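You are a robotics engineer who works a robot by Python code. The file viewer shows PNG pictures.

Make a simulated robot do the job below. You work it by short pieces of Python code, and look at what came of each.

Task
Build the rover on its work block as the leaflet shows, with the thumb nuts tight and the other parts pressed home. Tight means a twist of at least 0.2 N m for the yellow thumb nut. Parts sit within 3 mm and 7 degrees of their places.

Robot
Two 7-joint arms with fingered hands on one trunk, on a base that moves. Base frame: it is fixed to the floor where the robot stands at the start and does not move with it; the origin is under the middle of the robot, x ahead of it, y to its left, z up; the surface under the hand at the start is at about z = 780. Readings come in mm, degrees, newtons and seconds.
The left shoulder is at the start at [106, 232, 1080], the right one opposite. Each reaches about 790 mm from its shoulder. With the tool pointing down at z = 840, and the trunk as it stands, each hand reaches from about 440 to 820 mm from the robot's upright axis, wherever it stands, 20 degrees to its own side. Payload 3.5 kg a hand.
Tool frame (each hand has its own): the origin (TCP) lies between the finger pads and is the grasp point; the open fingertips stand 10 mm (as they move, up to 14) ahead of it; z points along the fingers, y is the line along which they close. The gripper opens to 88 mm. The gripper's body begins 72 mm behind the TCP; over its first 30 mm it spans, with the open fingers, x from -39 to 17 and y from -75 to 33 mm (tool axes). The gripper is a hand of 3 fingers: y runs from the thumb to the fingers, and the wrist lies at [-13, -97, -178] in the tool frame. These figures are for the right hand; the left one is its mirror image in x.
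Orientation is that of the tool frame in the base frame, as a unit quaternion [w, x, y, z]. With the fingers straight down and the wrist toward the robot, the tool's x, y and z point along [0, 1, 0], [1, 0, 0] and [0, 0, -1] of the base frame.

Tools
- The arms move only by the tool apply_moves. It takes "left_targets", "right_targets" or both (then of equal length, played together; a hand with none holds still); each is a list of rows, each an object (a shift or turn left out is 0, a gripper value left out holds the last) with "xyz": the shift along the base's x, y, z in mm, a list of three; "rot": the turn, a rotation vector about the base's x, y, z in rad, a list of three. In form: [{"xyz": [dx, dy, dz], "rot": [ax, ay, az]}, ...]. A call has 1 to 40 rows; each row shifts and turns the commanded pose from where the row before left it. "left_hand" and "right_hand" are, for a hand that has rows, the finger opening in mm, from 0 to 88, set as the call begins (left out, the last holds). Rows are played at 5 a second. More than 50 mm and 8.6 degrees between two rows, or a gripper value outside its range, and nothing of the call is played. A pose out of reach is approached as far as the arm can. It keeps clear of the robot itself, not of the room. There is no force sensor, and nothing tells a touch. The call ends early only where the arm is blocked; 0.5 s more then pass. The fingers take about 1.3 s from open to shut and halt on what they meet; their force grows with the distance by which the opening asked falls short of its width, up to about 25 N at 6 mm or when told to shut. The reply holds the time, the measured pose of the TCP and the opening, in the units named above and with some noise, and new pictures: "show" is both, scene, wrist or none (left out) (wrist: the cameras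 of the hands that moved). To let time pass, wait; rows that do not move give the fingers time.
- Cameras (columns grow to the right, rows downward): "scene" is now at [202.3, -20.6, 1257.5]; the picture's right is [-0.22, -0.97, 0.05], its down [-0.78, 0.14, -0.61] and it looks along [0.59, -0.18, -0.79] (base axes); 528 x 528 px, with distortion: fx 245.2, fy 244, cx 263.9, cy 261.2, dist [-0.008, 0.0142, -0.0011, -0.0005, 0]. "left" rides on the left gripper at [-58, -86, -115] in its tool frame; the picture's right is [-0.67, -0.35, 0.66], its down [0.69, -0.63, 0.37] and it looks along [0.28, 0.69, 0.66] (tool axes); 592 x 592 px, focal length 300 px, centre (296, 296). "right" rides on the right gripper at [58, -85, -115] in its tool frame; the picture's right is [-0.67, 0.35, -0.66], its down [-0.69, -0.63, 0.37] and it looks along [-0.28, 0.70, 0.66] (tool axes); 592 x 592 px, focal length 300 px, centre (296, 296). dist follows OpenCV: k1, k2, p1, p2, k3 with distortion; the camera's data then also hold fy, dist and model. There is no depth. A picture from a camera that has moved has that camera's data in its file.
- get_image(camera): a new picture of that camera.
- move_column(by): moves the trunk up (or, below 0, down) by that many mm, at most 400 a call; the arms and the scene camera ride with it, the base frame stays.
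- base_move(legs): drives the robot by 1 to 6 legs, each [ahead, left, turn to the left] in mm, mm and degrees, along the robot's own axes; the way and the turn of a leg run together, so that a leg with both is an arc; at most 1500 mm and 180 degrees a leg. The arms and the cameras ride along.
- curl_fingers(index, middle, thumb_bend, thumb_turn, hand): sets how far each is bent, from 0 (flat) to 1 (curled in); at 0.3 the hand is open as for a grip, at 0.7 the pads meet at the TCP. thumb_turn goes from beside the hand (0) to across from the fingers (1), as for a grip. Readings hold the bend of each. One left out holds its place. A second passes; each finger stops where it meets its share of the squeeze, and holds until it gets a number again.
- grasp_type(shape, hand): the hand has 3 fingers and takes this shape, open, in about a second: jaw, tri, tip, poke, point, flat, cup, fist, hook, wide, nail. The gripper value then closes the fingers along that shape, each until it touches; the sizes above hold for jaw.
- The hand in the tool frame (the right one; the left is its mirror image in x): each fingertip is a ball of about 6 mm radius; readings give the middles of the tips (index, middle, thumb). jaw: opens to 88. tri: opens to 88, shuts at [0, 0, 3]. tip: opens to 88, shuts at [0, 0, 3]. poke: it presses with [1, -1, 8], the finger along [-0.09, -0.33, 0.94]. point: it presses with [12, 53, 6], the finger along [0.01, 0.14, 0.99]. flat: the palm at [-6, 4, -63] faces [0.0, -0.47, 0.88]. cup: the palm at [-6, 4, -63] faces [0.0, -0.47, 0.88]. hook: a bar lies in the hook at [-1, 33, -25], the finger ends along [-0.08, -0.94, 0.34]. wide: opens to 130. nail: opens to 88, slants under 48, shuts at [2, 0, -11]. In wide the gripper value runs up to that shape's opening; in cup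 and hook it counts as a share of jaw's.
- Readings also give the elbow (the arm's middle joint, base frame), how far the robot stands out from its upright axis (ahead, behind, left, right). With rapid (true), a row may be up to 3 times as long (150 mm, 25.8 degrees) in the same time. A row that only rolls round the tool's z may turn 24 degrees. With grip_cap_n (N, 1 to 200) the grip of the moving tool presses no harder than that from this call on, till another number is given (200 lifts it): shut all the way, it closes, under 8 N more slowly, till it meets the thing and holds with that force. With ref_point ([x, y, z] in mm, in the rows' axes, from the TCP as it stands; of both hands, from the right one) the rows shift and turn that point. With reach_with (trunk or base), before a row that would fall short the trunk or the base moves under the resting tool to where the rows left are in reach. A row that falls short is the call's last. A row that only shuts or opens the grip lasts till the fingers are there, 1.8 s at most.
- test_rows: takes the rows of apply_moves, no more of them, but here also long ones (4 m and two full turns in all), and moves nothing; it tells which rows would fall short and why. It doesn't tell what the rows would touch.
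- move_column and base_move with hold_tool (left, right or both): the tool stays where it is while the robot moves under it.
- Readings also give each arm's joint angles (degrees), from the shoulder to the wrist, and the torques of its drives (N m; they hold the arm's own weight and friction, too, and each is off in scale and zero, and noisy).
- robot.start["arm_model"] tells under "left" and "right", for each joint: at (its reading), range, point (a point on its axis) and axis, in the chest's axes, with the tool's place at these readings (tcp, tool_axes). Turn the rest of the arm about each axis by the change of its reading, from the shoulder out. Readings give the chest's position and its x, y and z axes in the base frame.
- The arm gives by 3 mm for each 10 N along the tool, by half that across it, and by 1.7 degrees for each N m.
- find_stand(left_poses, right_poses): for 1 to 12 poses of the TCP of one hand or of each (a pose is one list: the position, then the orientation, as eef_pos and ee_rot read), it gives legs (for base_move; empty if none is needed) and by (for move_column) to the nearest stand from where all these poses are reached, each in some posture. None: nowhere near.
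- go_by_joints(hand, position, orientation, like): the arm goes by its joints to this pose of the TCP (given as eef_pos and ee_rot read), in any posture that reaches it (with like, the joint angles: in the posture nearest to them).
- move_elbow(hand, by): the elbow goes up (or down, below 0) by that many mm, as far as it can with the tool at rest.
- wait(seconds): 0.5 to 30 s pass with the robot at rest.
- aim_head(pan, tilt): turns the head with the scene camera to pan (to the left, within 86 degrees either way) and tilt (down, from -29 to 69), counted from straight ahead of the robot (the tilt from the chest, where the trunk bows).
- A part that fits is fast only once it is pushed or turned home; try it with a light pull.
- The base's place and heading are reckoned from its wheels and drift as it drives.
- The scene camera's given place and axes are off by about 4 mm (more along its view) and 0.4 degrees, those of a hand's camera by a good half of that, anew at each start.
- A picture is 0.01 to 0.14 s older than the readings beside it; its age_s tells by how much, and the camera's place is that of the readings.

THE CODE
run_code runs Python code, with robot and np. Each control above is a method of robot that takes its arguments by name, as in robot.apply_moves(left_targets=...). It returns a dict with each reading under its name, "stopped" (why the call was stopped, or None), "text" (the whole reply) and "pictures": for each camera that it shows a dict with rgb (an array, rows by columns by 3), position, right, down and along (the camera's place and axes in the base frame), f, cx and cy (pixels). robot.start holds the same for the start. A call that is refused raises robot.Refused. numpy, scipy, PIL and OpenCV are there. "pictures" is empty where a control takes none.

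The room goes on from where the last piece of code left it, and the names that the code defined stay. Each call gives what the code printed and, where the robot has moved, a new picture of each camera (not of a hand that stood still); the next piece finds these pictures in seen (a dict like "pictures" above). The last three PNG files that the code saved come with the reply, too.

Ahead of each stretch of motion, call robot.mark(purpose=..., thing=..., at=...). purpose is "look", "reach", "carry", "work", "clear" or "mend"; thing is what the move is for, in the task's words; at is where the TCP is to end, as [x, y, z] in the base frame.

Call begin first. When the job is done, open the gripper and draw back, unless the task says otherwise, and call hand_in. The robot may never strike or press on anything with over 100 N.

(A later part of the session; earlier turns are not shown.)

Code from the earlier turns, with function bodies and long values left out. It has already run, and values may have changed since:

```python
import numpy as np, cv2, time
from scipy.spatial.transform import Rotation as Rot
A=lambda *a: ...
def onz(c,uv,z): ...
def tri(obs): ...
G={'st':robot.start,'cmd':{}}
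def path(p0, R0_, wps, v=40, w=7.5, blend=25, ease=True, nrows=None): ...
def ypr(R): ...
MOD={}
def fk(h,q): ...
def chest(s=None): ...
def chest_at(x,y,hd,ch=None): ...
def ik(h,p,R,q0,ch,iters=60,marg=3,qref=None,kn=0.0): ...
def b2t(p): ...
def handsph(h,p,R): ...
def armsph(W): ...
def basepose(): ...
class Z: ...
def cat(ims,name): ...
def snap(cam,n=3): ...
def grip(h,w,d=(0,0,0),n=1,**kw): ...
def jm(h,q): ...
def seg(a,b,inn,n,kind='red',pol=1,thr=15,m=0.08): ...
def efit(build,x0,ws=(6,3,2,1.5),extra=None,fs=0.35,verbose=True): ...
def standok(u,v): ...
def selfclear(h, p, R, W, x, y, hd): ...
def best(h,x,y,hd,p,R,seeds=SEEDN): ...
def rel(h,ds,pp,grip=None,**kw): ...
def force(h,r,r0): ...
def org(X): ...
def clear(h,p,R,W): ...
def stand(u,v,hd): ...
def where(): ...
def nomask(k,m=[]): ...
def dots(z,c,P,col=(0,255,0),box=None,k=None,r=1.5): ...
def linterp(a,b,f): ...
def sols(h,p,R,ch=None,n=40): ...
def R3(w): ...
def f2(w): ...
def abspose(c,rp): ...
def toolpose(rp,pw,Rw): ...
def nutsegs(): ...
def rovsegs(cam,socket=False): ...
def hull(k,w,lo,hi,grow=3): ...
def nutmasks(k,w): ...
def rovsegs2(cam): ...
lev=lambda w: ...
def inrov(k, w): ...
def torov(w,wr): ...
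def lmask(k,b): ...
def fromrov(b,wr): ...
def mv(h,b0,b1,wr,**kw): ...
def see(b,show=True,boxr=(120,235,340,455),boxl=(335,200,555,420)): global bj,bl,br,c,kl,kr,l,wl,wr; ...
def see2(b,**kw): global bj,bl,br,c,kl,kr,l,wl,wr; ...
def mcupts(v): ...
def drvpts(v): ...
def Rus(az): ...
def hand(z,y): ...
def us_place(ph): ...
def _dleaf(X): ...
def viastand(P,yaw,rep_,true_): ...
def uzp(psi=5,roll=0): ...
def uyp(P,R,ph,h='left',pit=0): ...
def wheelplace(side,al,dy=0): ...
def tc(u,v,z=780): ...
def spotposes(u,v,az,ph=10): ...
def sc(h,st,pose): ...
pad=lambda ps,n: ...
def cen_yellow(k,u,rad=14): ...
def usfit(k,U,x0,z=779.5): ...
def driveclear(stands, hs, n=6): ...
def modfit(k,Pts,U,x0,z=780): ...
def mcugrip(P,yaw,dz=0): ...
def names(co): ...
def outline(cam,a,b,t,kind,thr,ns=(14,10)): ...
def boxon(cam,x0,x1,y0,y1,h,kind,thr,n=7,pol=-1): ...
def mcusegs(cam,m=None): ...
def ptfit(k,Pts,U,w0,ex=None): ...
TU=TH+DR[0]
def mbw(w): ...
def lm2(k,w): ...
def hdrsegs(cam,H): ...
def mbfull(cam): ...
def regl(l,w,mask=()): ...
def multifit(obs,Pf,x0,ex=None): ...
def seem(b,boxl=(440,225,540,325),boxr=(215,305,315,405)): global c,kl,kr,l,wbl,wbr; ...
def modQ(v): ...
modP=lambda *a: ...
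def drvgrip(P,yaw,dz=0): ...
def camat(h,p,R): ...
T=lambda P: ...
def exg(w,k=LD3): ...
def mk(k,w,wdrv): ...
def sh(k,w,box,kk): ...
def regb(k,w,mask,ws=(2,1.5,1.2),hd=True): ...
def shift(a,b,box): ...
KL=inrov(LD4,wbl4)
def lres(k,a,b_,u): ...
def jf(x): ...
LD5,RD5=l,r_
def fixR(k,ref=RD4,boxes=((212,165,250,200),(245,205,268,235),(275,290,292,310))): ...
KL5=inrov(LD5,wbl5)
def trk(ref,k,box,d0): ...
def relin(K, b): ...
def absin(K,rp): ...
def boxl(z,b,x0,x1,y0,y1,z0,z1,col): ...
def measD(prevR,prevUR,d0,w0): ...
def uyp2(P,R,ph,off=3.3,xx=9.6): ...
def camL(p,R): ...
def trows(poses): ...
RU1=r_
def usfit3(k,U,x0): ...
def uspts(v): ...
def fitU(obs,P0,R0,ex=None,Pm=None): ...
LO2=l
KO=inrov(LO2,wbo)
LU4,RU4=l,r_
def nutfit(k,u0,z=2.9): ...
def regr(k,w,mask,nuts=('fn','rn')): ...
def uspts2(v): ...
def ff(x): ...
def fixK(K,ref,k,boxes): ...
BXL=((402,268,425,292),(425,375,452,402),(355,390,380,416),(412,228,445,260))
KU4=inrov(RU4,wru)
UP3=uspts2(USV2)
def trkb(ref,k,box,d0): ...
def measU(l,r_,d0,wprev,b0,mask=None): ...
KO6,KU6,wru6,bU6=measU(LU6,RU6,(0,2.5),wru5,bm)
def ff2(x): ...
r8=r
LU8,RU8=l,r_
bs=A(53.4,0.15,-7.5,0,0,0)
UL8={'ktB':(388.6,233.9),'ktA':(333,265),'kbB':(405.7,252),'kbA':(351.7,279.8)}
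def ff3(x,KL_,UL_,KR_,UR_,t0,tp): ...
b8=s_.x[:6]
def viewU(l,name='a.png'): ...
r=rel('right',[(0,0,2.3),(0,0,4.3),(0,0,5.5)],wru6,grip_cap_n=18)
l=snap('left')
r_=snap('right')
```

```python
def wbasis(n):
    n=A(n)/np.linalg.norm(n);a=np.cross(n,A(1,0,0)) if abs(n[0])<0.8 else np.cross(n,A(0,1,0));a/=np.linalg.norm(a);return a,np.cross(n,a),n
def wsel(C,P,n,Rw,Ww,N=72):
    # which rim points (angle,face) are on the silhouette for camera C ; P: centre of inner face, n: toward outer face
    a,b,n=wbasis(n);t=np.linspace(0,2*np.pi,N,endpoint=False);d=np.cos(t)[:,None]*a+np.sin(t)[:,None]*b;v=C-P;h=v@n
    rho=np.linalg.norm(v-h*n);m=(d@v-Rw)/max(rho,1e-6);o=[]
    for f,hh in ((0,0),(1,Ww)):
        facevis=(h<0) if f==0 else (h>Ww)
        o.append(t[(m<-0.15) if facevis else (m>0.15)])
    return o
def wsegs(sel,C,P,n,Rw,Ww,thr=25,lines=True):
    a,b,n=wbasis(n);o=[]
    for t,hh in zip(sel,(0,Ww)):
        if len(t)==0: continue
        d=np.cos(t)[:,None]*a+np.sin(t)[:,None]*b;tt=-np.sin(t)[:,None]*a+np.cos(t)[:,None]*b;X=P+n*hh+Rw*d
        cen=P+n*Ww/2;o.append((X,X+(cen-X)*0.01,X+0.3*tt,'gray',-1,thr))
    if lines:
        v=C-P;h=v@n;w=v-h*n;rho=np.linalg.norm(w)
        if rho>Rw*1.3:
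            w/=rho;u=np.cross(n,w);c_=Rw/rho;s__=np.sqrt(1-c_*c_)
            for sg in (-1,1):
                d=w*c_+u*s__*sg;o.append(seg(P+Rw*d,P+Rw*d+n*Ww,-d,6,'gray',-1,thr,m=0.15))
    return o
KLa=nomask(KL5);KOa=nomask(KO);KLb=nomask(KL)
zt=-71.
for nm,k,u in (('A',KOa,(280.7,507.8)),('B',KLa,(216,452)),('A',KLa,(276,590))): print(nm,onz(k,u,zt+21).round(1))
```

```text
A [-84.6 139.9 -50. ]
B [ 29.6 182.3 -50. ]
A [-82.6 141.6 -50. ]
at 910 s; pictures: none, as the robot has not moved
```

```python
ez=A(0,0,1)
def mkb(x0):
    views=[(KOa,0),(KLa,1),(KLb,1),(KLa,0)]
    sels=[wsel(k['position'],A(x0[2*i],x0[2*i+1],x0[4]),ez,x0[5],x0[6]) for k,i in views]
    return lambda x:[(k,wsegs(sl,k['position'],A(x[2*i],x[2*i+1],x[4]),ez,x[5],x[6])) for (k,i),sl in zip(views,sels)]
x=A(-84,140,29.6,182.3,-71,31,22)
x=efit(mkb(x),x,ws=(5,3),extra=lambda x:A([(x[4]+71)*2]))
x=efit(mkb(x),x,ws=(2,1.5),extra=lambda x:A([(x[4]+71)*2]));WX=x.copy()
ims=[]
for (k,S),box in zip(mkb(x)(x)[:2],((245,455,335,565),(185,405,265,500))):
    z=Z(k,box,8,1.8)
    for s_ in S: dots(z,k,s_[0],(255,0,0),box=box[:2],k=8,r=1.2)
    ims.append(z.im)
cat(ims,'a.png')
for nm,k,u,i in (('A',KOa,(280.7,507.8),0),('B',KLa,(216,452),1)):
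    for hh in (18,20,22): print(nm,hh,(onz(k,u,x[4]+hh)[:2]-x[2*i:2*i+2]).round(1))
```

```text
fit [-84.43 142.87  31.35 185.32 -70.92  29.61  18.05] n 270 / 310 med 0.27 sd [0.04 0.16 0.12 0.19 0.15 0.05 0.11]
fit [-84.44 142.95  31.39 185.39 -70.96  29.63  18.05] n 269 / 309 med 0.24 sd [0.05 0.16 0.13 0.19 0.15 0.06 0.12]
A 18 [0.  0.2]
A 20 [-0.1 -2. ]
A 22 [-0.2 -4.1]
B 18 [0.4 0.6]
B 20 [-1.1 -1.9]
B 22 [-2.6 -4.4]
at 910 s; pictures: a.png
```

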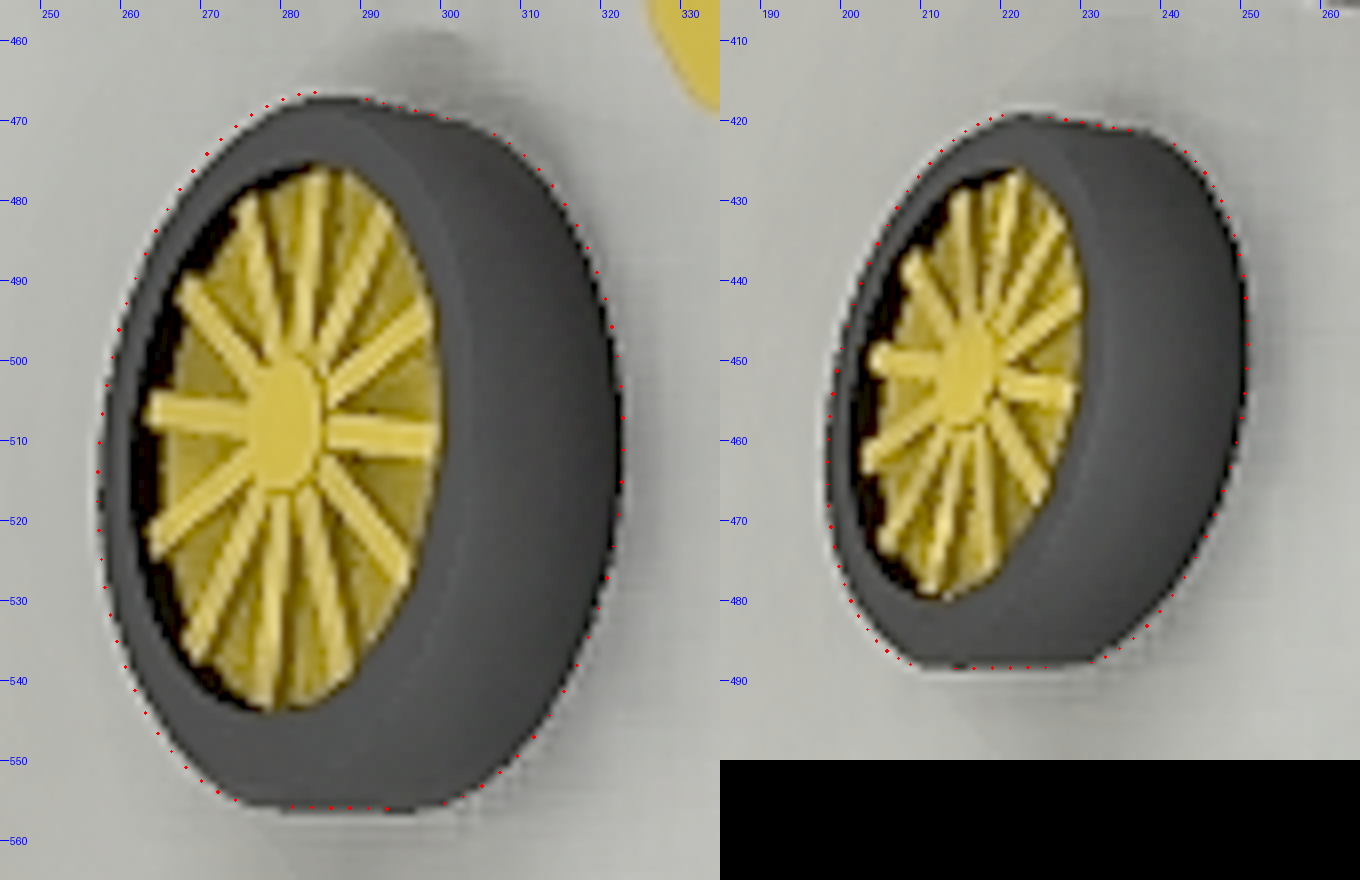

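```python
print('tip',tri([(KO,(541.3,376)),(KU4,(186.7,514))]),'root',tri([(KO,(511,381.3)),(KU4,(198.2,493.7))]))
wb=np.r_[525.5,221.3,851.5,-98.1,0,0];QB=R3(wb)
WA=wb[:3]+QB@A(-84.4,143,-71);WB=wb[:3]+QB@A(31.4,185.4,-71);print(WA,WB)
def wpick(h,Wc,psi,al,hc=11.8):
    # psi: heading of the finger direction (base); tilt al from vertical; tool +x is the upper side
    a=np.radians(al);f=A(np.cos(np.radians(psi)),np.sin(np.radians(psi)),0);zz=f*np.sin(a)-ez*np.cos(a);xx=f*np.cos(a)+ez*np.sin(a);R=np.stack([xx,np.cross(zz,xx),zz],1)
    return Wc+ez*hc-zz*3+xx*(2 if h=='right' else -2),R
def wplace(h,side,al,be,Y=50,hc=11.8,w=None):
    w=wb if w is None else w
    a=np.radians(al);R=Rot.from_euler('Y',be,degrees=True).as_matrix()@hand((0,-side*np.cos(a),-np.sin(a)),(side,0,0));p=A(-29,side*(Y+hc),-30.3)-R[:,2]*3+R[:,0]*(2 if h=='right' else -2)
    return w[:3]+R3(w)@p,R3(w)@R
bx,by,bh=basepose()
for al in (35,40,45,50,55):
    for be in (-30,-15,0,15,30):
        o=best('left',bx,by,bh,*wplace('left',1,al,be,Y=65));print('far',al,be,None if not o else (round(o[0]),round(o[1]),o[2],o[3],o[4]))
```

```text
tip (array([-27.55, -60.08, -31.88]), [0.5, 0.4]) root (array([-27.41, -47.68, -31.78]), [1.2, 1.0])
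[678.97 284.71 780.5 ] [704.63 164.09 780.5 ]
far 35 -30 None
far 35 -15 None
far 35 0 None
far 35 15 None
far 35 30 None
far 40 -30 None
far 40 -15 None
far 40 0 None
far 40 15 None
far 40 30 None
far 45 -30 None
far 45 -15 None
far 45 0 None
far 45 15 None
far 45 30 None
far 50 -30 None
far 50 -15 None
far 50 0 None
far 50 15 None
far 50 30 None
far 55 -30 None
far 55 -15 None
far 55 0 None
far 55 15 None
far 55 30 None
at 910 s; pictures: none, as the robot has not moved
```

```python
print(basepose(),chest()[0],MOD['left']['rg'].round())
print(wheelplace(1,55)[0].round(),wplace('left',1,55,0)[0].round())
for al in (40,50,60,70):
  for be in (-20,0,20):
    p,R=wplace('left',1,al,be,Y=65);wrist=p+R@A(13,-97,-178);ch=chest();sh_=ch[0]+ch[1]@MOD['left']['pt'][1]
    print('far',al,be,'wrist',wrist.round(),'dist',np.linalg.norm(wrist-sh_).round());o=sols('left',p,R,n=12)
```

```text
[ 21.7 341.2 -19.1] [  68.   321.1 1065.8] [[ -66.  170.]
 [ -23.  147.]
 [-147.  147.]
 [   2.  144.]
 [-164.  164.]
 [-164.  164.]
 [-172.  172.]]
[584. 240. 822.] [591. 241. 825.]
far 40 -20 wrist [768. 345. 889.] dist 624.0
far 40 0 wrist [764. 315. 929.] dist 618.0
far 40 20 wrist [758. 272. 956.] dist 623.0
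far 50 -20 wrist [748. 356. 912.] dist 596.0
far 50 0 wrist [743. 318. 953.] dist 593.0
  q [  97.   13.  143.   12.  -33. -132.  -21.] margin 4 elbow [ 478.  417. 1012.] clear [125. 252.  69.] self 232
  q [ 94.  22. -99.  11. -59. 121.  78.] margin 9 elbow [ 478.  418. 1011.] clear [125. 252.  69.] self 233
  q [ 89.  14.  31.  11. 159. 139.  68.] margin 5 elbow [ 478.  419. 1011.] clear [125. 252.  69.] self 233
  q [  88.   14.   28.   11.   88. -139.   -6.] margin 9 elbow [ 478.  419. 1011.] clear [125. 252.  69.] self 233
  q [  90.   20.  -52.   11.  161. -126.  -13.] margin 3 elbow [ 478.  417. 1011.] clear [125. 252.  69.] self 232
  q [  94.   22. -101.   11. -154. -121.  -19.] margin 9 elbow [ 478.  418. 1011.] clear [125. 252.  69.] self 233
  q [ 91.  21. -63.  11. -97. 125.  79.] margin 9 elbow [ 478.  418. 1011.] clear [125. 252.  69.] self 233
far 50 20 wrist [736. 267. 978.] dist 601.0
far 60 -20 wrist [725. 367. 930.] dist 567.0
  q [  94.   41. -104.   45.  -26.   90.   74.] margin 43 elbow [ 502.  510. 1042.] clear [139. 275.  63.] self 286
  q [ 98.  -1. 115.  45.  69. 160.  15.] margin 4 elbow [ 448.  361. 1008.] clear [139. 275.  63.] self 193
  q [  73.    5.   39.   45.  112. -159.    6.] margin 5 elbow [442. 419. 920.] clear [139. 275.  63.] self 195
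  q [  75.   36.  -48.   45.  160. -102.  -29.] margin 4 elbow [485. 522. 965.] clear [139. 275.  63.] self 273
  q [ 104.    3.  135.   45.   -4. -144.  -43.] margin 12 elbow [ 457.  366. 1036.] clear [139. 275.  63.] self 204
  q [  93.   41. -102.   45. -155.  -90.  -52.] margin 9 elbow [ 502.  512. 1038.] clear [139. 275.  63.] self 287
  q [ 73.  33. -38.  45. -94. 106.  87.] margin 43 elbow [480. 517. 954.] clear [139. 275.  63.] self 267
far 60 0 wrist [718. 321. 972.] dist 565.0
  q [ 111.    3.  144.   45.  -42. -124.  -48.] margin 3 elbow [ 450.  350. 1071.] clear [125. 276.  77.] self 190
  q [ 96.  38. -93.  45. -55.  91.  96.] margin 43 elbow [ 501.  493. 1050.] clear [125. 276.  77.] self 279
  q [ 75.   9.  18.  45. 160. 153.  65.] margin 4 elbow [451. 421. 935.] clear [125. 276.  77.] self 205
  q [  75.    7.   24.   45.  106. -157.   15.] margin 7 elbow [448. 413. 936.] clear [125. 276.  77.] self 199
  q [  83.   35.  -56.   45.  151. -105.  -14.] margin 13 elbow [493. 498. 996.] clear [125. 276.  77.] self 272
  q [  99.   -5.  103.   45.   15. -150.  -23.] margin 14 elbow [ 434.  339. 1015.] clear [125. 276.  77.] self 178
  q [ 104.   36. -118.   45. -159.  -88.  -40.] margin 5 elbow [ 500.  474. 1080.] clear [125. 276.  77.] self 265
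  q [  76.   26.  -27.   45. -130.  121.   95.] margin 34 elbow [479. 480. 959.] clear [125. 276.  77.] self 251
  q [  76.   26.  -26.   45.  132. -121.   -3.] margin 32 elbow [479. 479. 959.] clear [125. 276.  77.] self 250
far 60 20 wrist [710. 264. 997.] dist 577.0
  q [  96.   29.  -82.   36.  160. -107.   -7.] margin 4 elbow [ 492.  446. 1043.] clear [112. 276.  70.] self 255
  q [ 97.  29. -84.  36. -86. 106. 105.] margin 34 elbow [ 492.  445. 1045.] clear [112. 276.  70.] self 255
  q [ 93.  -5.  70.  36.  83. 154.  49.] margin 10 elbow [434. 346. 997.] clear [112. 276.  70.] self 177
  q [  83.   18.  -24.   35. -161.  135.   91.] margin 3 elbow [475. 428. 984.] clear [112. 276.  70.] self 231
  q [  97.   -6.   86.   36.   12. -146.  -11.] margin 17 elbow [ 433.  338. 1012.] clear [112. 276.  70.] self 176
  q [ 109.   25. -129.   36. -160.  -96.  -24.] margin 4 elbow [ 485.  419. 1087.] clear [112. 276.  70.] self 233
  q [  82.   14.  -10.   35.  111. -143.   15.] margin 21 elbow [467. 417. 976.] clear [112. 276.  70.] self 221
far 70 -20 wrist [698. 376. 944.] dist 536.0
  q [  97.   49. -105.   62.  -21.   70.   76.] margin 42 elbow [ 503.  547. 1068.] clear [140. 303.  71.] self 300
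  q [ 66.   2.  33.  61. 161. 153.  53.] margin 3 elbow [419. 419. 887.] clear [140. 303.  55.] self 167
  q [  67.    1.   37.   61.  110. -157.    4.] margin 7 elbow [418. 412. 890.] clear [140. 303.  58.] self 165
  q [  98.   49. -107.   62. -159.  -70.  -67.] margin 5 elbow [ 503.  544. 1072.] clear [140. 303.  71.] self 298
  q [ 70.  42. -45.  61. 148. -88. -33.] margin 16 elbow [479. 562. 956.] clear [140. 303.  71.] self 288
  q [ 101.   -8.  115.   62.   28. -158.  -37.] margin 6 elbow [ 424.  326. 1017.] clear [140. 303.  71.] self 167
  q [ 66.  37. -32.  61. -98.  95.  96.] margin 59 elbow [470. 550. 932.] clear [140. 303.  71.] self 273
far 70 0 wrist [691. 325. 988.] dist 536.0
  q [ 96.  46. -91.  61. -57.  75. 104.] margin 56 elbow [ 504.  529. 1066.] clear [126. 304.  83.] self 293
  q [ 95. -14.  88.  61.  76. 158.  21.] margin 6 elbow [403. 314. 989.] clear [126. 304.  83.] self 145
  q [  70.    3.   23.   60.  104. -159.   15.] margin 5 elbow [428. 409. 906.] clear [126. 304.  74.] self 178
  q [ 118.   35. -142.   60. -142.  -70.  -63.] margin 5 elbow [ 490.  461. 1142.] clear [126. 304.  83.] self 262
  q [ 80.  41. -55.  61. 140. -92. -16.] margin 24 elbow [494. 534. 994.] clear [126. 304.  83.] self 288
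  q [  95.  -14.   87.   61.   34. -158.  -21.] margin 6 elbow [403. 314. 989.] clear [126. 304.  83.] self 145
  q [  70.   29.  -25.   60. -132.  114.  101.] margin 32 elbow [473. 506. 938.] clear [126. 304.  83.] self 255
  q [  69.   27.  -21.   60.  121. -118.   -2.] margin 43 elbow [469. 499. 931.] clear [126. 304.  83.] self 248
far 70 20 wrist [ 682.  263. 1011.] dist 551.0
  q [ 96.  36. -80.  54. -91.  95. 115.] margin 52 elbow [ 500.  482. 1053.] clear [111. 304.  76.] self 274
  q [ 90. -14.  66.  54.  78. 157.  37.] margin 7 elbow [402. 318. 976.] clear [111. 304.  76.] self 143
  q [  90.  -14.   67.   53.   32. -156.   -9.] margin 8 elbow [401. 318. 977.] clear [111. 304.  76.] self 143
  q [ 119.   27. -141.   53. -160.  -76.  -39.] margin 4 elbow [ 479.  420. 1140.] clear [111. 304.  76.] self 238
  q [  76.   16.  -13.   53.  110. -142.   17.] margin 22 elbow [462. 436. 945.] clear [111. 304.  76.] self 220
at 910 s; pictures: none, as the robot has not moved
```

```python
where()
def dbox(c,lo,hi): return np.linalg.norm(np.maximum(0,np.maximum(A(lo)-c,c-A(hi))))
ROVB=[((-72,-50,-71),(73,50,3)),((70,-50,-45),(101,50,-25)),((-42,-26,0),(42,26,23)),((52,-22,0),(68,22,29)),((21,10,0),(29,17,31))]
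def rovclear(h,p,R,W=None,skip=3,w=None):
    w=wb if w is None else w
    S=handsph(h,A(p),R)[skip:]+(armsph(W)[:6] if W is not None else [])
    return min(min(dbox(R3(w).T@(c-w[:3]),lo,hi) for lo,hi in ROVB)-r for c,r in S)
def best2(h,st,p,R,seeds,skip=3):
    ch=chest_at(*st);out=None
    sh=ch[0]+ch[1]@MOD[h]['pt'][1];wr_=A(p)+R@A(-13 if h=='right' else 13,-97,-178)
    if not 200<np.linalg.norm(wr_-sh)<585: return None
    for s in seeds:
        q,ok,W=ik(h,p,R,s,ch,iters=30,kn=0.3)
        if ok:
            c=clear(h,p,R,W);sc_=selfclear(h,p,R,W,*st);m=jm(h,q);rc_=rovclear(h,p,R,W,skip);score=min(m,c.min()+8,sc_,rc_+12,40)
            if out is None or score>out[0]: out=(round(score),round(m),c.round().astype(int).tolist(),round(sc_),round(rc_),q.round().astype(int).tolist())
            if score>=30: break
    return out
SL=[A(80,41,-55,61,130,-92,-16),A(82,67,-62,116,89,-52,32),A(50,50,-30,100,120,-40,-30)]
SR=[A(45,47,-44,105,121,-12,22),A(50,50,-40,100,100,-60,0),A(60,40,-40,70,60,-50,40),A(30,70,-20,110,60,-60,60)]
import time;t0_=time.time()
for st_ in ((-1010,677,-27),(-935,677,-27),(-935,677,-10),(-935,620,-10),(-935,620,5),(-935,740,-25)):
    st=stand(*st_);print('STAND',st_)
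    for al in (45,):
        print('  far',[ (be,best2('left',st,*wplace('left',1,al,be,Y=66),SL)) for be in (-15,0)])
        print('  near',[ (be,best2('right',st,*wplace('right',-1,al,be,Y=66),SR)) for be in (0,20)])
        o=[(psi,best2('left',st,*wpick('left',WA,psi+TU,al),SL,1)) for psi in (-30,0,30,60)];print('  A',[x for x in o if x[1] and x[1][0]>5])
        o=[(psi,best2('right',st,*wpick('right',WB,psi+TU,al),SR,1)) for psi in (20,40,60,80,100)];print('  B',[x for x in o if x[1] and x[1][0]>0])
print(time.time()-t0_)
```

```text
table-frame stand [-1010.   677.] -26.7
STAND (-1010, 677, -27)
  far [(-15, None), (0, None)]
  near [(0, (17, 17, [204, 583, 68], 93, 54, [64, 35, -66, 127, 43, -70, 6])), (20, (18, 18, [197, 583, 49], 85, 53, [42, 32, -50, 126, 40, -48, -15]))]
  A [(-30, (33, 56, [197, 359, 34], 285, 21, [49, 44, -25, 83, 108, -67, -87])), (0, (22, 44, [181, 362, 34], 299, 10, [52, 52, -43, 100, 58, -46, -26]))]
  B [(60, (3, 33, [19, 294, 34], 172, -9, [64, 10, -32, 65, 31, -56, 97]))]
STAND (-935, 677, -27)
  far [(-15, (11, 11, [134, 239, 52], 257, 58, [63, 31, -31, 59, 153, -115, -2])), (0, (14, 14, [125, 239, 63], 267, 57, [70, 34, -40, 60, 150, -114, 8]))]
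  near [(0, (4, 4, [202, 583, 39], 26, 54, [52, 31, -64, 140, 40, -86, 8])), (20, (6, 6, [197, 583, 49], 20, 53, [25, 27, -47, 138, 37, -59, -21]))]
  A [(-30, (33, 40, [197, 359, 34], 297, 21, [42, 54, -30, 104, 101, -55, -77])), (0, (22, 27, [181, 362, 34], 234, 10, [46, 57, -44, 117, 46, -52, -9]))]
  B [(60, (3, 36, [19, 294, 14], 143, -9, [51, 13, -32, 89, 29, -70, 104]))]
STAND (-935, 677, -10)
  far [(-15, None), (0, None)]
  near [(0, None), (20, None)]
  A [(-30, (33, 51, [197, 359, 34], 233, 21, [59, 28, -37, 85, 101, -67, -82])), (0, (22, 44, [181, 362, 34], 226, 10, [62, 35, -54, 100, 54, -51, -23]))]
  B []
STAND (-935, 620, -10)
  far [(-15, None), (0, None)]
  near [(0, None), (20, None)]
  A [(-30, (33, 56, [197, 359, 34], 248, 21, [55, 34, -32, 86, 108, -72, -86])), (0, (22, 41, [181, 362, 34], 247, 10, [57, 42, -49, 103, 61, -50, -32]))]
  B [(60, (3, 3, [19, 294, -5], 182, -9, [42, 26, -29, 104, 161, 80, -104]))]
STAND (-935, 620, 5)
  far [(-15, None), (0, None)]
  near [(0, None), (20, None)]
  A [(-30, (33, 35, [197, 359, 34], 190, 21, [68, 12, -36, 63, 108, -78, -96])), (0, (22, 45, [181, 362, 34], 218, 10, [69, 22, -55, 84, 70, -48, -47]))]
  B []
STAND (-935, 740, -25)
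  far [(-15, (19, 19, [134, 239, 52], 220, 58, [71, 18, -29, 46, 145, -115, -3])), (0, (21, 21, [125, 239, 63], 226, 57, [76, 19, -37, 45, 143, -116, 7]))]
  near [(0, None), (20, None)]
  A [(-30, (33, 45, [197, 359, 34], 278, 21, [51, 44, -38, 99, 92, -55, -69])), (0, (22, 33, [181, 362, 34], 216, 10, [56, 45, -52, 111, 43, -58, -3]))]
  B [(60, (3, 45, [19, 294, 19], 175, -9, [47, 22, -26, 94, 36, -68, 99]))]
5.899202108383179
at 910 s; pictures: none, as the robot has not moved
```

```python
t0_=time.time();RES=[]
for u in (-1010,-970,-930):
  for v in (660,720,780,840):
    for hd in (-27,-40,-55):
        if not standok(u,v): continue
        st=stand(u,v,hd)
        F=[(o[0]-0.2*(al-45),al,be,o) for al in (45,50,55) for be in (-30,-15,0) for o in [best2('left',st,*wplace('left',1,al,be,Y=68),SL[:1])] if o]
        if not F or max(F)[0]<15: continue
        N=[(o[0],al,be,o) for al in (20,30,45) for be in (-25,0,25) for o in [best2('right',st,*wplace('right',-1,al,be,Y=68),SR[1:3])] if o]
        if not N: continue
        RES.append((min(max(F)[0],max(N)[0]),(u,v,hd),max(F),sorted(N)[::-1][:2]))
RES.sort(key=lambda r:-r[0])
for r_ in RES[:12]: print(r_)
print(time.time()-t0_)
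```

```text
(30, (-1010, 840, -40), (31.0, 55, -15, (33, 33, [135, 260, 63], 245, 52, [74, 23, -18, 35, 131, -107, -15])), [(30, 45, 25, (30, 30, [197, 585, 45], 177, 53, [40, 39, -37, 114, 96, -43, -68])), (27, 30, 25, (27, 27, [202, 586, 37], 161, 66, [43, 48, -53, 117, 75, -10, -71]))])
(27, (-930, 840, -55), (28.0, 55, 0, (30, 30, [125, 260, 73], 325, 52, [53, 59, -34, 89, 134, -82, 9])), [(27, 45, 25, (27, 27, [197, 585, 45], 122, 53, [42, 32, -45, 117, 97, -49, -68])), (24, 30, 25, (24, 24, [202, 586, 37], 105, 66, [41, 37, -53, 120, 88, -24, -84]))])
(26.0, (-1010, 780, -40), (26.0, 55, 0, (28, 28, [125, 260, 73], 273, 52, [73, 34, -31, 47, 136, -110, 0])), [(28, 45, 25, (28, 28, [197, 585, 45], 135, 53, [45, 36, -47, 116, 77, -36, -52])), (26, 30, 25, (26, 26, [202, 586, 37], 120, 66, [39, 36, -51, 118, 49, -21, -49]))])
(25.0, (-970, 840, -55), (25.0, 55, 0, (27, 27, [125, 260, 73], 322, 52, [56, 56, -32, 77, 137, -90, 6])), [(36, 45, 25, (36, 36, [197, 585, 45], 146, 53, [47, 26, -44, 108, 99, -51, -71])), (32, 30, 25, (32, 32, [202, 586, 37], 129, 66, [45, 32, -52, 112, 93, -26, -87]))])
(23.0, (-1010, 840, -55), (23.0, 55, 0, (25, 25, [125, 260, 73], 315, 52, [60, 51, -29, 63, 139, -99, 3])), [(40, 45, 25, (40, 44, [197, 585, 45], 169, 53, [51, 21, -43, 98, 102, -52, -74])), (40, 30, 25, (40, 41, [202, 586, 37], 153, 66, [48, 26, -51, 103, 98, -29, -92]))])
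(22.0, (-1010, 660, -27), (22.0, 55, 0, (24, 24, [125, 260, 73], 254, 52, [79, 26, -30, 34, 140, -125, -4])), [(25, 45, -25, (25, 25, [217, 585, 59], 73, 54, [82, 23, -74, 119, 63, -99, 16])), (22, 20, 25, (22, 22, [204, 585, 24], 27, 72, [24, 21, -52, 122, -9, -27, -16]))])
(22, (-970, 840, -40), (31.0, 55, 0, (33, 33, [125, 260, 73], 259, 52, [73, 30, -35, 53, 131, -101, 4])), [(22, 45, 25, (22, 22, [197, 585, 45], 152, 53, [35, 44, -38, 122, 92, -39, -65])), (20, 20, 25, (20, 20, [204, 585, 24], 118, 72, [30, 47, -49, 124, 42, -3, -58]))])
(22.0, (-930, 780, -55), (22.0, 55, 0, (24, 24, [125, 260, 73], 311, 52, [44, 68, -30, 95, 140, -80, 4])), [(25, 45, 25, (25, 25, [197, 585, 45], 74, 53, [46, 28, -54, 119, 80, -42, -55])), (24, 20, 25, (24, 24, [204, 585, 24], 38, 72, [38, 30, -62, 120, 40, -13, -58]))])
(20, (-970, 780, -40), (25.0, 55, 0, (27, 27, [125, 260, 73], 286, 52, [67, 40, -37, 65, 137, -101, 4])), [(20, 45, 25, (20, 20, [197, 585, 45], 106, 53, [40, 39, -47, 124, 71, -37, -47])), (19, 20, 25, (19, 19, [204, 585, 24], 68, 72, [36, 41, -59, 125, -21, -14, 7]))])
(19.0, (-1010, 720, -40), (19.0, 55, 0, (21, 21, [125, 260, 73], 298, 52, [67, 44, -34, 57, 143, -110, 0])), [(29, 45, 25, (29, 29, [197, 585, 45], 100, 53, [47, 28, -53, 115, 59, -37, -37])), (29, 45, -25, (29, 29, [217, 585, 59], 85, 54, [84, 21, -75, 115, 62, -86, 0]))])
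(19.0, (-970, 720, -40), (19.0, 55, 0, (21, 21, [125, 260, 73], 309, 52, [62, 49, -37, 73, 143, -101, 3])), [(21, 45, -25, (21, 21, [217, 585, 59], 47, 54, [82, 21, -76, 123, 62, -94, 7])), (21, 20, 25, (21, 21, [204, 585, 24], 24, 72, [27, 25, -55, 123, 11, -21, -35]))])
(19.0, (-970, 780, -55), (19.0, 55, 0, (21, 21, [125, 260, 73], 340, 52, [48, 65, -29, 84, 143, -89, 2])), [(34, 45, 25, (34, 34, [197, 585, 45], 103, 53, [51, 23, -54, 110, 85, -42, -60])), (31, 30, 25, (31, 31, [202, 586, 37], 87, 66, [48, 27, -61, 113, 62, -21, -61]))])
15.12103271484375
at 910 s; pictures: none, as the robot has not moved
```

```python
SR2=SR+[A(64,10,-32,65,31,-56,97),A(70,30,-50,60,100,-90,40)]
for st_ in ((-1010,677,-26.7),(-975,690,-29),(-970,740,-32),(-985,770,-36)):
    st=stand(*st_);print('STAND',st_)
    for al in (45,50,55):
        print('  far',al,[(be,o) for be in (-15,0) for o in [best2('left',st,*wplace('left',1,al,be,Y=68),SL[:1])] if o])
    for al in (20,30,40):
        print('  near',al,[(be,o[0],o[-1]) for be in (-30,-15,0,15,30) for o in [best2('right',st,*wplace('right',-1,al,be,Y=68),SR[1:3])] if o and o[0]>14])
        print('     B',al,[(psi,o) for psi in (30,45,60,75,90,110) for o in [best2('right',st,*wpick('right',WB,psi+TU,al),SR2[3:],1)] if o and o[0]>10])
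```

```text
STAND (-1010, 677, -26.7)
  far 45 []
  far 50 []
  far 55 [(-15, (24, 24, [135, 260, 63], 244, 52, [77, 23, -18, 29, 140, -125, -15])), (0, (26, 26, [125, 260, 73], 244, 52, [82, 22, -28, 28, 136, -125, -6]))]
  near 20 [(-30, 16, [69, 27, -79, 128, 32, -96, -1]), (-15, 15, [53, 29, -68, 129, 17, -78, -12]), (0, 15, [54, 35, -73, 129, 2, -63, 6]), (15, 18, [30, 27, -54, 126, -3, -39, -17]), (30, 22, [20, 22, -48, 122, -8, -19, -20])]
     B 20 [(30, (20, 20, [71, 300, 55], 151, 38, [91, -3, -53, 30, 45, -89, 135])), (45, (29, 29, [70, 293, 55], 178, 34, [85, 6, -52, 45, 45, -84, 121])), (60, (34, 34, [58, 287, 55], 196, 33, [83, 11, -52, 51, 48, -75, 104])), (75, (34, 34, [37, 282, 55], 196, 37, [79, 11, -42, 51, 50, -68, 78])), (90, (24, 37, [16, 278, 55], 208, 52, [82, 14, -47, 45, 68, -59, 53]))]
  near 30 [(-30, 18, [74, 25, -77, 126, 47, -102, 7]), (-15, 15, [67, 31, -74, 129, 33, -85, 5]), (0, 15, [47, 30, -60, 129, 22, -68, -9]), (15, 16, [36, 29, -54, 128, 15, -47, -15]), (30, 20, [26, 27, -48, 124, 12, -27, -21])]
     B 30 [(30, (25, 25, [63, 306, 48], 162, 16, [80, 2, -45, 48, 31, -90, 141])), (45, (23, 32, [60, 298, 48], 183, 11, [77, 9, -46, 57, 35, -80, 124])), (60, (25, 33, [42, 290, 48], 185, 13, [73, 10, -37, 59, 36, -70, 99])), (75, (25, 36, [17, 284, 48], 201, 28, [74, 13, -39, 55, 51, -60, 76]))]
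  near 40 [(-30, 22, [80, 24, -76, 122, 61, -104, 14]), (-15, 17, [72, 31, -72, 127, 48, -88, 10]), (0, 15, [64, 36, -68, 129, 35, -69, 8]), (15, 16, [42, 32, -52, 128, 32, -53, -12]), (30, 19, [32, 31, -47, 125, 31, -33, -22])]
     B 40 []
STAND (-975, 690, -29)
  far 45 [(-15, (13, 13, [134, 237, 52], 247, 59, [70, 26, -23, 39, 151, -127, -2])), (0, (16, 16, [125, 237, 63], 253, 59, [75, 27, -33, 41, 148, -125, 6]))]
  far 50 [(-15, (16, 16, [134, 248, 58], 256, 56, [68, 29, -26, 49, 148, -118, -6])), (0, (19, 19, [125, 248, 69], 262, 56, [73, 31, -36, 49, 145, -118, 3]))]
  far 55 [(-15, (19, 19, [135, 260, 63], 263, 52, [66, 32, -28, 57, 145, -110, -9])), (0, (22, 22, [125, 260, 73], 271, 52, [72, 34, -38, 56, 142, -111, 1]))]
  near 20 []
     B 20 [(30, (25, 25, [71, 300, 55], 164, 32, [83, 2, -51, 50, 46, -102, 142])), (45, (32, 32, [70, 293, 55], 185, 31, [80, 9, -52, 60, 46, -93, 126])), (60, (32, 32, [58, 287, 55], 182, 27, [74, 9, -41, 64, 41, -85, 102])), (75, (36, 36, [37, 282, 55], 200, 37, [75, 13, -43, 64, 50, -74, 83])), (90, (24, 41, [16, 278, 55], 218, 52, [78, 18, -49, 59, 66, -63, 61]))]
  near 30 [(30, 15, [23, 29, -50, 129, 13, -27, -23])]
     B 30 [(30, (22, 26, [63, 306, 48], 159, 10, [74, 3, -44, 62, 31, -99, 143])), (45, (23, 33, [60, 298, 48], 182, 11, [72, 10, -46, 68, 35, -87, 127])), (60, (25, 34, [42, 290, 48], 182, 13, [68, 11, -38, 70, 37, -76, 102])), (75, (25, 39, [17, 284, 48], 203, 28, [70, 16, -40, 67, 51, -65, 81]))]
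  near 40 [(-30, 16, [78, 23, -77, 128, 61, -110, 18])]
     B 40 []
STAND (-970, 740, -32)
  far 45 [(-15, (17, 17, [134, 237, 52], 243, 59, [69, 25, -23, 43, 147, -120, -3])), (0, (20, 20, [125, 237, 63], 249, 59, [75, 26, -32, 42, 144, -120, 7]))]
  far 50 [(-15, (20, 20, [134, 248, 58], 251, 56, [67, 28, -26, 51, 144, -112, -6])), (0, (23, 23, [125, 248, 69], 258, 56, [73, 29, -35, 50, 141, -113, 4]))]
  far 55 [(-15, (24, 24, [135, 260, 63], 259, 52, [65, 31, -28, 59, 140, -105, -9])), (0, (26, 26, [125, 260, 73], 266, 52, [72, 32, -38, 57, 138, -107, 2]))]
  near 20 [(30, 17, [17, 31, -47, 127, 7, -13, -33])]
     B 20 [(30, (29, 29, [71, 300, 55], 176, 31, [81, 6, -50, 54, 45, -101, 138])), (45, (35, 35, [70, 293, 55], 195, 30, [79, 12, -51, 62, 46, -90, 122])), (60, (35, 35, [58, 287, 55], 192, 26, [73, 12, -41, 65, 43, -82, 97])), (75, (39, 39, [37, 282, 55], 208, 36, [74, 16, -43, 64, 54, -72, 77])), (90, (24, 42, [16, 278, 55], 222, 52, [78, 19, -47, 58, 70, -62, 53]))]
  near 30 []
     B 30 [(30, (22, 29, [63, 306, 48], 170, 10, [72, 6, -44, 65, 32, -96, 139])), (45, (23, 36, [60, 298, 48], 193, 11, [71, 13, -45, 70, 37, -84, 122])), (60, (25, 37, [42, 290, 48], 193, 13, [68, 14, -38, 70, 41, -73, 96])), (75, (25, 41, [17, 284, 48], 211, 28, [70, 18, -40, 66, 55, -63, 74]))]
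  near 40 []
     B 40 []
STAND (-985, 770, -36)
  far 45 [(-15, (20, 20, [134, 237, 52], 246, 59, [71, 25, -19, 37, 144, -120, -5])), (0, (23, 23, [125, 237, 63], 250, 59, [76, 25, -28, 36, 141, -121, 6]))]
  far 50 [(-15, (22, 22, [134, 248, 58], 253, 56, [68, 28, -23, 47, 142, -112, -7])), (0, (25, 25, [125, 248, 69], 259, 56, [74, 29, -32, 46, 139, -114, 4]))]
  far 55 [(-15, (25, 25, [135, 260, 63], 261, 52, [65, 31, -26, 55, 139, -104, -9])), (0, (27, 27, [125, 260, 73], 267, 52, [73, 32, -35, 53, 137, -107, 2]))]
  near 20 [(15, 16, [29, 36, -50, 128, 19, -26, -38]), (30, 21, [24, 34, -47, 123, 20, -9, -41])]
     B 20 [(30, (24, 24, [71, 300, 55], 161, 36, [88, 1, -53, 39, 45, -88, 129])), (45, (30, 30, [70, 293, 55], 183, 34, [84, 7, -53, 49, 46, -80, 113])), (60, (31, 31, [58, 287, 55], 185, 31, [79, 8, -43, 52, 45, -72, 89])), (75, (34, 34, [37, 282, 55], 195, 37, [80, 11, -43, 49, 57, -64, 65])), (90, (24, 34, [16, 278, 55], 198, 50, [84, 11, -44, 40, 75, -58, 37]))]
  near 30 [(15, 15, [34, 38, -49, 129, 36, -36, -36]), (30, 19, [30, 38, -48, 125, 41, -17, -44])]
     B 30 [(30, (27, 27, [63, 306, 48], 168, 16, [78, 4, -46, 53, 33, -86, 133])), (45, (23, 33, [60, 298, 48], 188, 11, [77, 10, -47, 59, 38, -74, 115])), (60, (25, 34, [42, 290, 48], 189, 13, [74, 11, -39, 58, 43, -65, 88])), (75, (25, 36, [17, 284, 48], 201, 28, [76, 13, -40, 51, 61, -56, 62]))]
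  near 40 [(-30, 15, [74, 32, -72, 129, 58, -96, -2]), (15, 15, [40, 39, -48, 129, 52, -44, -33]), (30, 20, [35, 41, -47, 124, 61, -24, -48])]
     B 40 []
at 910 s; pictures: none, as the robot has not moved
```

```python
def wpick(h,Wc,psi,al,roll=0,low=6.9):
    a=np.radians(al);f=A(np.cos(np.radians(psi)),np.sin(np.radians(psi)),0);zz=f*np.sin(a)-ez*np.cos(a);xx=f*np.cos(a)+ez*np.sin(a);R=np.stack([xx,np.cross(zz,xx),zz],1)
    R=Rot.from_rotvec(f*np.radians(roll)).as_matrix()@R
    m=1 if h=='right' else -1;T=A([(5*m,35.5,3),(-9*m,35.5,3),(0,-35.5,2.5)])@R.T
    c=((T[0]+T[1])/2+T[2])/2;p=Wc-A(c[0],c[1],0)+ez*(low-T[:,2].min());return p,R
def sim2(paths,q0=None,verbose=False,wheel=(),skip=1):
    n=max(len(v) for v in paths.values());ch=chest();q={h:A(G['st'][h+'_joint angles']) if not q0 else q0[h] for h in('left','right')};mn={}
    for i in range(n):
        S={};row=[i]
        for h in('left','right'):
            p,R=paths[h][min(i,len(paths[h])-1)] if h in paths else G['cmd'][h]
            q[h],ok,W=ik(h,p,R,q[h],ch,iters=25,kn=0.03);c=clear(h,p,R,W);S[h]=handsph(h,A(p),R)+armsph(W)[:6]+([(A(p)+R[:,2]*3,32)] if h in wheel else [])
            v=np.r_[ok,jm(h,q[h]),c,rovclear(h,p,R,W,skip),selfclear(h,p,R,W,*basepose())];mn[h]=np.minimum(mn.get(h,v),v);row+=[(QB.T@(p-wb[:3])).round().astype(int).tolist(),v.round().astype(int).tolist()]
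        d=min(np.linalg.norm(a-b)-ra-rb for a,ra in S['left'] for b,rb in S['right']);mn['d']=min(mn.get('d',1e9),d)
        if verbose: print(*row,round(d))
    print('rows',n,'[ok,joint,easel,wall,table,rover,self]',{k:np.round(v).astype(int).tolist() for k,v in mn.items()},{h:q[h].round().astype(int).tolist() for h in q});return q
ALF,ALN=54,28
pA,RA=wpick('left',WA,TU-25,ALF,roll=3);pB,RB=wpick('right',WB,TU+55,ALN)
for h,p,R in (('left',pA,RA),('right',pB,RB)):
    m=1 if h=='right' else -1;print(h,p.round(1),(p+A([(5*m,35.5,3),(-9*m,35.5,3),(0,-35.5,2.5)])@R.T)[:,2]-780.5,'cam low',(p+R@A(62*m,-96,-126))[2]-24-780.5)
pl,Rl=G['cmd']['left'];pr,Rr=G['cmd']['right']
preA=(pA+ez*38-RA[:,2]*8,RA);preB=(pB-RB[:,2]*42,RB)
psl=path(pl,Rl,[(wb[:3]+QB@A(-60,90,55),linterp((pl,Rl),preA,0.55)[1]),preA],v=25,blend=25)
r1=(pr+QB@A(28,0,8),Rr)
psr=path(pr,Rr,[r1,(wb[:3]+QB@A(80,10,75),linterp(r1,preB,0.3)[1]),(wb[:3]+QB@A(45,110,65),linterp(r1,preB,0.8)[1]),preB],v=30,blend=20)
q=sim2({'left':psl,'right':psr},verbose=True)
q=sim2({'left':path(*preA,[(pA,RA)],v=12),'right':path(*preB,[(pB,RB)],v=12)},q0=q,verbose=True)
```

```text
left [676.6 286.2 795.1] [ 6.9  18.21 14.95] cam low 19.45179013916254
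right [704.3 163.8 794.3] [13.47  6.9  11.57] cam low 130.1327204365998
0 [-24, 26, 51] [1, 29, 164, 454, 167, 38, 231] [81, -2, 22] [1, 40, 59, 468, 37, 26, 255] 86
1 [-30, 37, 51] [1, 30, 166, 449, 167, 40, 241] [93, -1, 30] [1, 38, 63, 467, 52, 39, 270] 96
2 [-38, 50, 52] [1, 31, 168, 442, 167, 43, 254] [90, 3, 47] [1, 32, 72, 465, 87, 39, 267] 94
3 [-45, 64, 53] [1, 32, 171, 434, 167, 50, 270] [84, 7, 64] [1, 28, 82, 462, 117, 44, 255] 92
4 [-53, 77, 54] [1, 34, 175, 425, 166, 54, 287] [77, 18, 73] [1, 17, 83, 453, 136, 49, 248] 90
5 [-60, 90, 51] [1, 35, 179, 412, 158, 53, 304] [70, 39, 72] [1, 6, 73, 434, 144, 47, 248] 86
6 [-67, 101, 39] [1, 37, 181, 401, 137, 47, 321] [63, 60, 70] [1, 3, 64, 414, 151, 45, 240] 83
7 [-73, 111, 22] [1, 39, 184, 391, 113, 35, 326] [55, 81, 68] [0, 3, 58, 394, 156, 49, 200] 83
8 [-80, 121, 6] [1, 42, 189, 380, 90, 26, 330] [48, 102, 65] [0, 3, 56, 374, 159, 59, 197] 89
9 [-85, 130, -7] [1, 45, 194, 372, 72, 23, 331] [46, 120, 51] [0, 3, 47, 356, 149, 60, 199] 96
10 [-88, 134, -14] [1, 46, 197, 367, 63, 20, 331] [46, 137, 29] [0, 3, 34, 340, 130, 52, 208] 96
11 [-88, 134, -14] [1, 46, 197, 367, 63, 20, 331] [47, 153, 7] [0, 3, 29, 324, 110, 49, 215] 90
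12 [-88, 134, -14] [1, 46, 197, 367, 63, 20, 330] [48, 167, -10] [1, 9, 31, 311, 94, 42, 202] 86
13 [-88, 134, -14] [1, 47, 197, 367, 63, 20, 330] [48, 174, -20] [1, 16, 35, 304, 85, 40, 207] 77
rows 14 [ok,joint,easel,wall,table,rover,self] {'left': [1, 29, 164, 367, 63, 20, 231], 'right': [0, 3, 29, 304, 37, 26, 197], 'd': 77} {'left': [57, 62, -45, 97, 103, -38, -84], 'right': [123, 18, -131, 67, 82, -35, 144]}
0 [-88, 135, -18] [1, 47, 197, 367, 58, 17, 329] [46, 175, -24] [1, 23, 38, 303, 82, 38, 214] 77
1 [-87, 136, -26] [1, 48, 196, 366, 51, 14, 326] [43, 177, -30] [1, 29, 42, 301, 75, 35, 215] 75
2 [-87, 137, -35] [1, 49, 195, 364, 41, 11, 322] [40, 180, -39] [1, 33, 46, 298, 67, 30, 215] 73
3 [-86, 139, -45] [1, 50, 195, 363, 32, 11, 318] [36, 182, -47] [1, 35, 49, 296, 58, 23, 220] 71
4 [-86, 140, -52] [1, 51, 194, 362, 24, 12, 314] [33, 184, -54] [1, 37, 52, 294, 52, 17, 224] 70
5 [-86, 140, -56] [1, 52, 194, 361, 20, 12, 312] [32, 185, -57] [1, 39, 52, 292, 48, 14, 227] 69
rows 6 [ok,joint,easel,wall,table,rover,self] {'left': [1, 47, 194, 361, 20, 11, 312], 'right': [1, 23, 38, 292, 48, 14, 214], 'd': 69} {'left': [51, 55, -40, 92, 101, -40, -90], 'right': [102, 19, -99, 58, 67, -53, 133]}
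at 910 s; pictures: none, as the robot has not moved
```

```python
def fkb(h,q):
    cp,cR=chest();p,R,pts,axs=fk(h,q);return cp+cR@p,cR@R
def jposes(h,qa,qb,n):
    return [fkb(h,A(qa)+(A(qb)-A(qa))*f) for f in np.linspace(0,1,n+1)]
qr=A(G['st']['right_joint angles']);ch=chest()
qB,ok,W=ik('right',*preB,A(75,10,-42,58,38,-73,105),ch,iters=40,kn=0.1);print(qB.round(),ok)
q1,ok,W=ik('right',*r1,qr,ch);print(q1.round())
for p,R in jposes('right',q1,qB,8): print((QB.T@(p-wb[:3])).round(),ypr(R).round(),clear('right',p,R,None).round(),round(rovclear('right',p,R,None,0)))
```

```text
[ 74.  12. -38.  67.  40. -85. 109.] True
[ 41.  48. -37. 104. 126. -20.  21.]
[97. -2. 26.] [-9.  3. 84.] [ 60. 468.  50.] 21
[75. 11. 16.] [-5.  2. 79.] [ 45. 452.  54.] -1
[57. 28.  2.] [-3. -0. 72.] [ 28. 433.  53.] -8
[ 43.  49. -14.] [-4. -4. 65.] [ 18. 412.  51.] -17
[ 34.  72. -29.] [-7. -7. 57.] [ 17. 389.  48.] -20
[ 31.  98. -40.] [-13.  -9.  48.] [ 19. 365.  46.] -2
[ 33. 125. -43.] [-22.  -9.  40.] [ 22. 341.  50.] 7
[ 39. 151. -37.] [-32.  -6.  33.] [ 30. 320.  63.] 25
[ 48. 174. -20.] [-43.  -0.  28.] [ 35. 304.  85.] 40
at 910 s; pictures: none, as the robot has not moved
```

```python
JP=jposes('right',q1,qB,8);Rq=[R for p,R in JP];Bq=lambda *b:wb[:3]+QB@A(*b)
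wpsr=[r1,(Bq(84,6,60),Rq[1]),(Bq(58,45,66),Rq[3]),(Bq(44,100,52),Rq[5]),(Bq(44,145,18),Rq[7]),preB]
psr=path(pr,Rr,wpsr,v=30,blend=14)
q=sim2({'left':psl,'right':psr},verbose=True)
n=max(len(psl),len(psr));print(trows({'left':pad(psl,n),'right':pad(psr,n)}))
```

```text
0 [-24, 26, 51] [1, 29, 164, 454, 167, 38, 231] [81, -2, 22] [1, 40, 59, 468, 37, 26, 255] 86
1 [-30, 37, 51] [1, 30, 166, 449, 167, 40, 241] [93, -1, 32] [1, 40, 63, 466, 50, 39, 268] 96
2 [-38, 50, 52] [1, 31, 168, 442, 167, 43, 254] [85, 6, 55] [1, 39, 70, 458, 86, 40, 286] 87
3 [-45, 64, 53] [1, 32, 171, 434, 167, 50, 270] [74, 21, 62] [1, 41, 65, 441, 112, 40, 295] 79
4 [-53, 77, 54] [1, 34, 175, 425, 166, 54, 287] [62, 39, 65] [1, 45, 56, 422, 126, 38, 305] 71
5 [-60, 90, 51] [1, 35, 179, 412, 158, 53, 304] [55, 58, 63] [1, 48, 47, 403, 134, 38, 308] 69
6 [-67, 101, 39] [1, 37, 181, 401, 137, 47, 321] [50, 78, 58] [1, 52, 38, 384, 136, 42, 306] 69
7 [-73, 111, 22] [1, 39, 184, 391, 113, 35, 326] [45, 98, 52] [1, 56, 32, 366, 137, 52, 303] 73
8 [-80, 121, 6] [1, 42, 189, 380, 90, 26, 330] [44, 113, 43] [1, 58, 28, 353, 132, 58, 298] 82
9 [-85, 130, -7] [1, 45, 194, 372, 72, 23, 331] [44, 126, 32] [1, 61, 26, 342, 127, 58, 290] 92
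10 [-88, 134, -14] [1, 46, 197, 367, 63, 20, 331] [44, 140, 22] [1, 57, 26, 331, 121, 60, 280] 98
11 [-88, 134, -14] [1, 46, 197, 367, 63, 20, 331] [45, 155, 5] [1, 51, 28, 319, 108, 55, 268] 92
12 [-88, 134, -14] [1, 46, 197, 367, 63, 20, 330] [47, 167, -11] [1, 47, 32, 309, 93, 45, 256] 90
13 [-88, 134, -14] [1, 47, 197, 367, 63, 20, 330] [48, 174, -20] [1, 45, 35, 304, 85, 40, 247] 77
rows 14 [ok,joint,easel,wall,table,rover,self] {'left': [1, 29, 164, 367, 63, 20, 231], 'right': [1, 39, 26, 304, 37, 26, 247], 'd': 69} {'left': [57, 62, -45, 97, 103, -38, -84], 'right': [91, 25, -73, 68, 60, -71, 127]}
every row is in reach
left fingertips at the last pose, as now bent (base frame): [[661.0, 276.0, 832.0], [668.0, 271.0, 843.0], [682.0, 306.0, 839.0]]
right fingertips at the last pose, as now bent (base frame): [[713.0, 138.0, 833.0], [704.0, 128.0, 826.0], [674.0, 165.0, 831.0]]
at 910 s; pictures: scene
```

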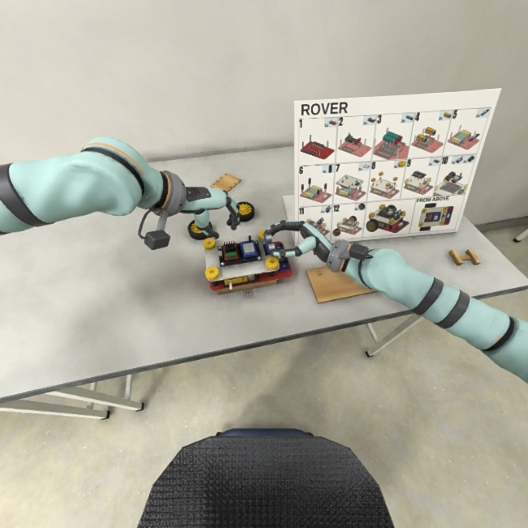

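```python
s=snap('scene')
z=Z(s,(270,80,340,260),5,1.2);z.save('a.png');Z(LO2,(70,150,400,290),3.5,1.2).save('b.png')
for nm,us,ul in (('top',(294.3,100.8),(83.5,187)),('bot',(294.5,247.5),(369.5,267))):
    X,e=tri([(s,us),(LO2,ul)]);print(nm,X.round(),e,'table',b2t(org(X)).round(),'dleaf',round(_dleaf(org(X)),1),'board frame',(QB.T@(X-wb[:3])).round())
```

```text
top [ 710.   36. 1045.] [0.1, 0.3] table [-287.  465. 1045.] dleaf 13.5 board frame [158. 209. 193.]
bot [558.  71. 776.] [0.7, 1.6] table [-443.  480.  776.] dleaf 1.3 board frame [144.  53. -75.]
at 910 s; pictures: a.png, b.png
```

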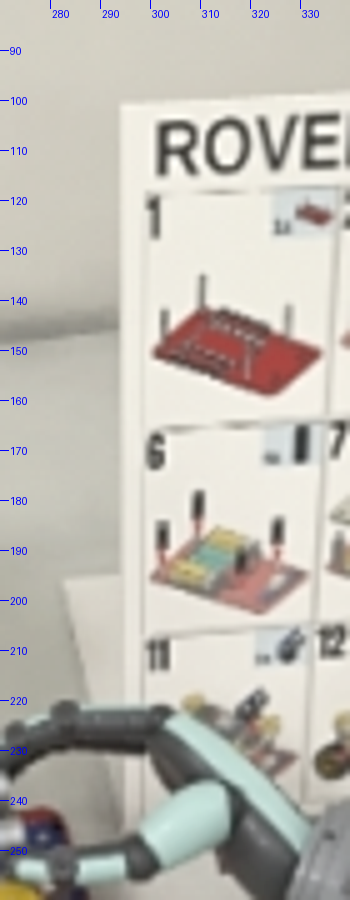

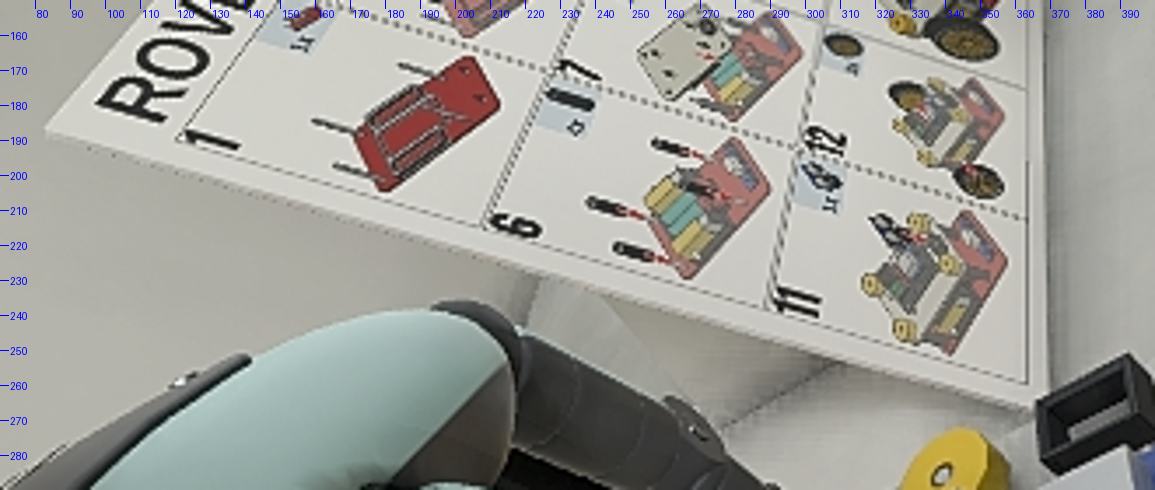

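```python
pB,RB=wpick('right',WB,TU+47,ALN);preB=(pB-RB[:,2]*42,RB)
qB,ok,W=ik('right',*preB,A(75,10,-42,58,38,-73,105),ch,iters=40,kn=0.1);print(qB.round(),ok)
JP=jposes('right',q1,qB,8);Rq=[R for p,R in JP]
wpsr=[r1,(Bq(84,4,60),Rq[1]),(Bq(50,40,66),Rq[3]),(Bq(33,95,52),Rq[5]),(Bq(36,142,18),Rq[7]),preB]
psr=path(pr,Rr,wpsr,v=30,blend=14)
q=sim2({'left':psl,'right':psr});q=sim2({'left':path(*preA,[(pA,RA)],v=12),'right':path(*preB,[(pB,RB)],v=12)},q0=q)
def edged(h,ps,q0):
    q=A(q0);a,b_=A(558,71,776),A(710,36,1045);o=[]
    for p,R in ps:
        q,ok,W=ik(h,p,R,q,chest(),iters=25,kn=0.03);d=b_-a
        o.append(round(min(np.linalg.norm(c-a-d*np.clip((c-a)@d/(d@d),0,1))-r for c,r in handsph(h,p,R)+armsph(W))))
    return o
print(edged('right',psr,qr))
```

```text
[ 74.   9. -36.  66.  36. -92. 119.] True
rows 14 [ok,joint,easel,wall,table,rover,self] {'left': [1, 29, 164, 367, 63, 20, 231], 'right': [1, 33, 35, 310, 37, 27, 241], 'd': 58} {'left': [57, 62, -45, 97, 103, -38, -84], 'right': [94, 23, -77, 67, 61, -78, 139]}
rows 6 [ok,joint,easel,wall,table,rover,self] {'left': [1, 47, 194, 361, 20, 11, 312], 'right': [1, 34, 39, 296, 48, 14, 210], 'd': 64} {'left': [51, 55, -40, 92, 101, -40, -90], 'right': [86, 14, -66, 56, 50, -75, 131]}
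[62, 63, 72, 63, 56, 49, 43, 40, 37, 37, 38, 39, 41, 43]
at 910 s; pictures: none, as the robot has not moved
```

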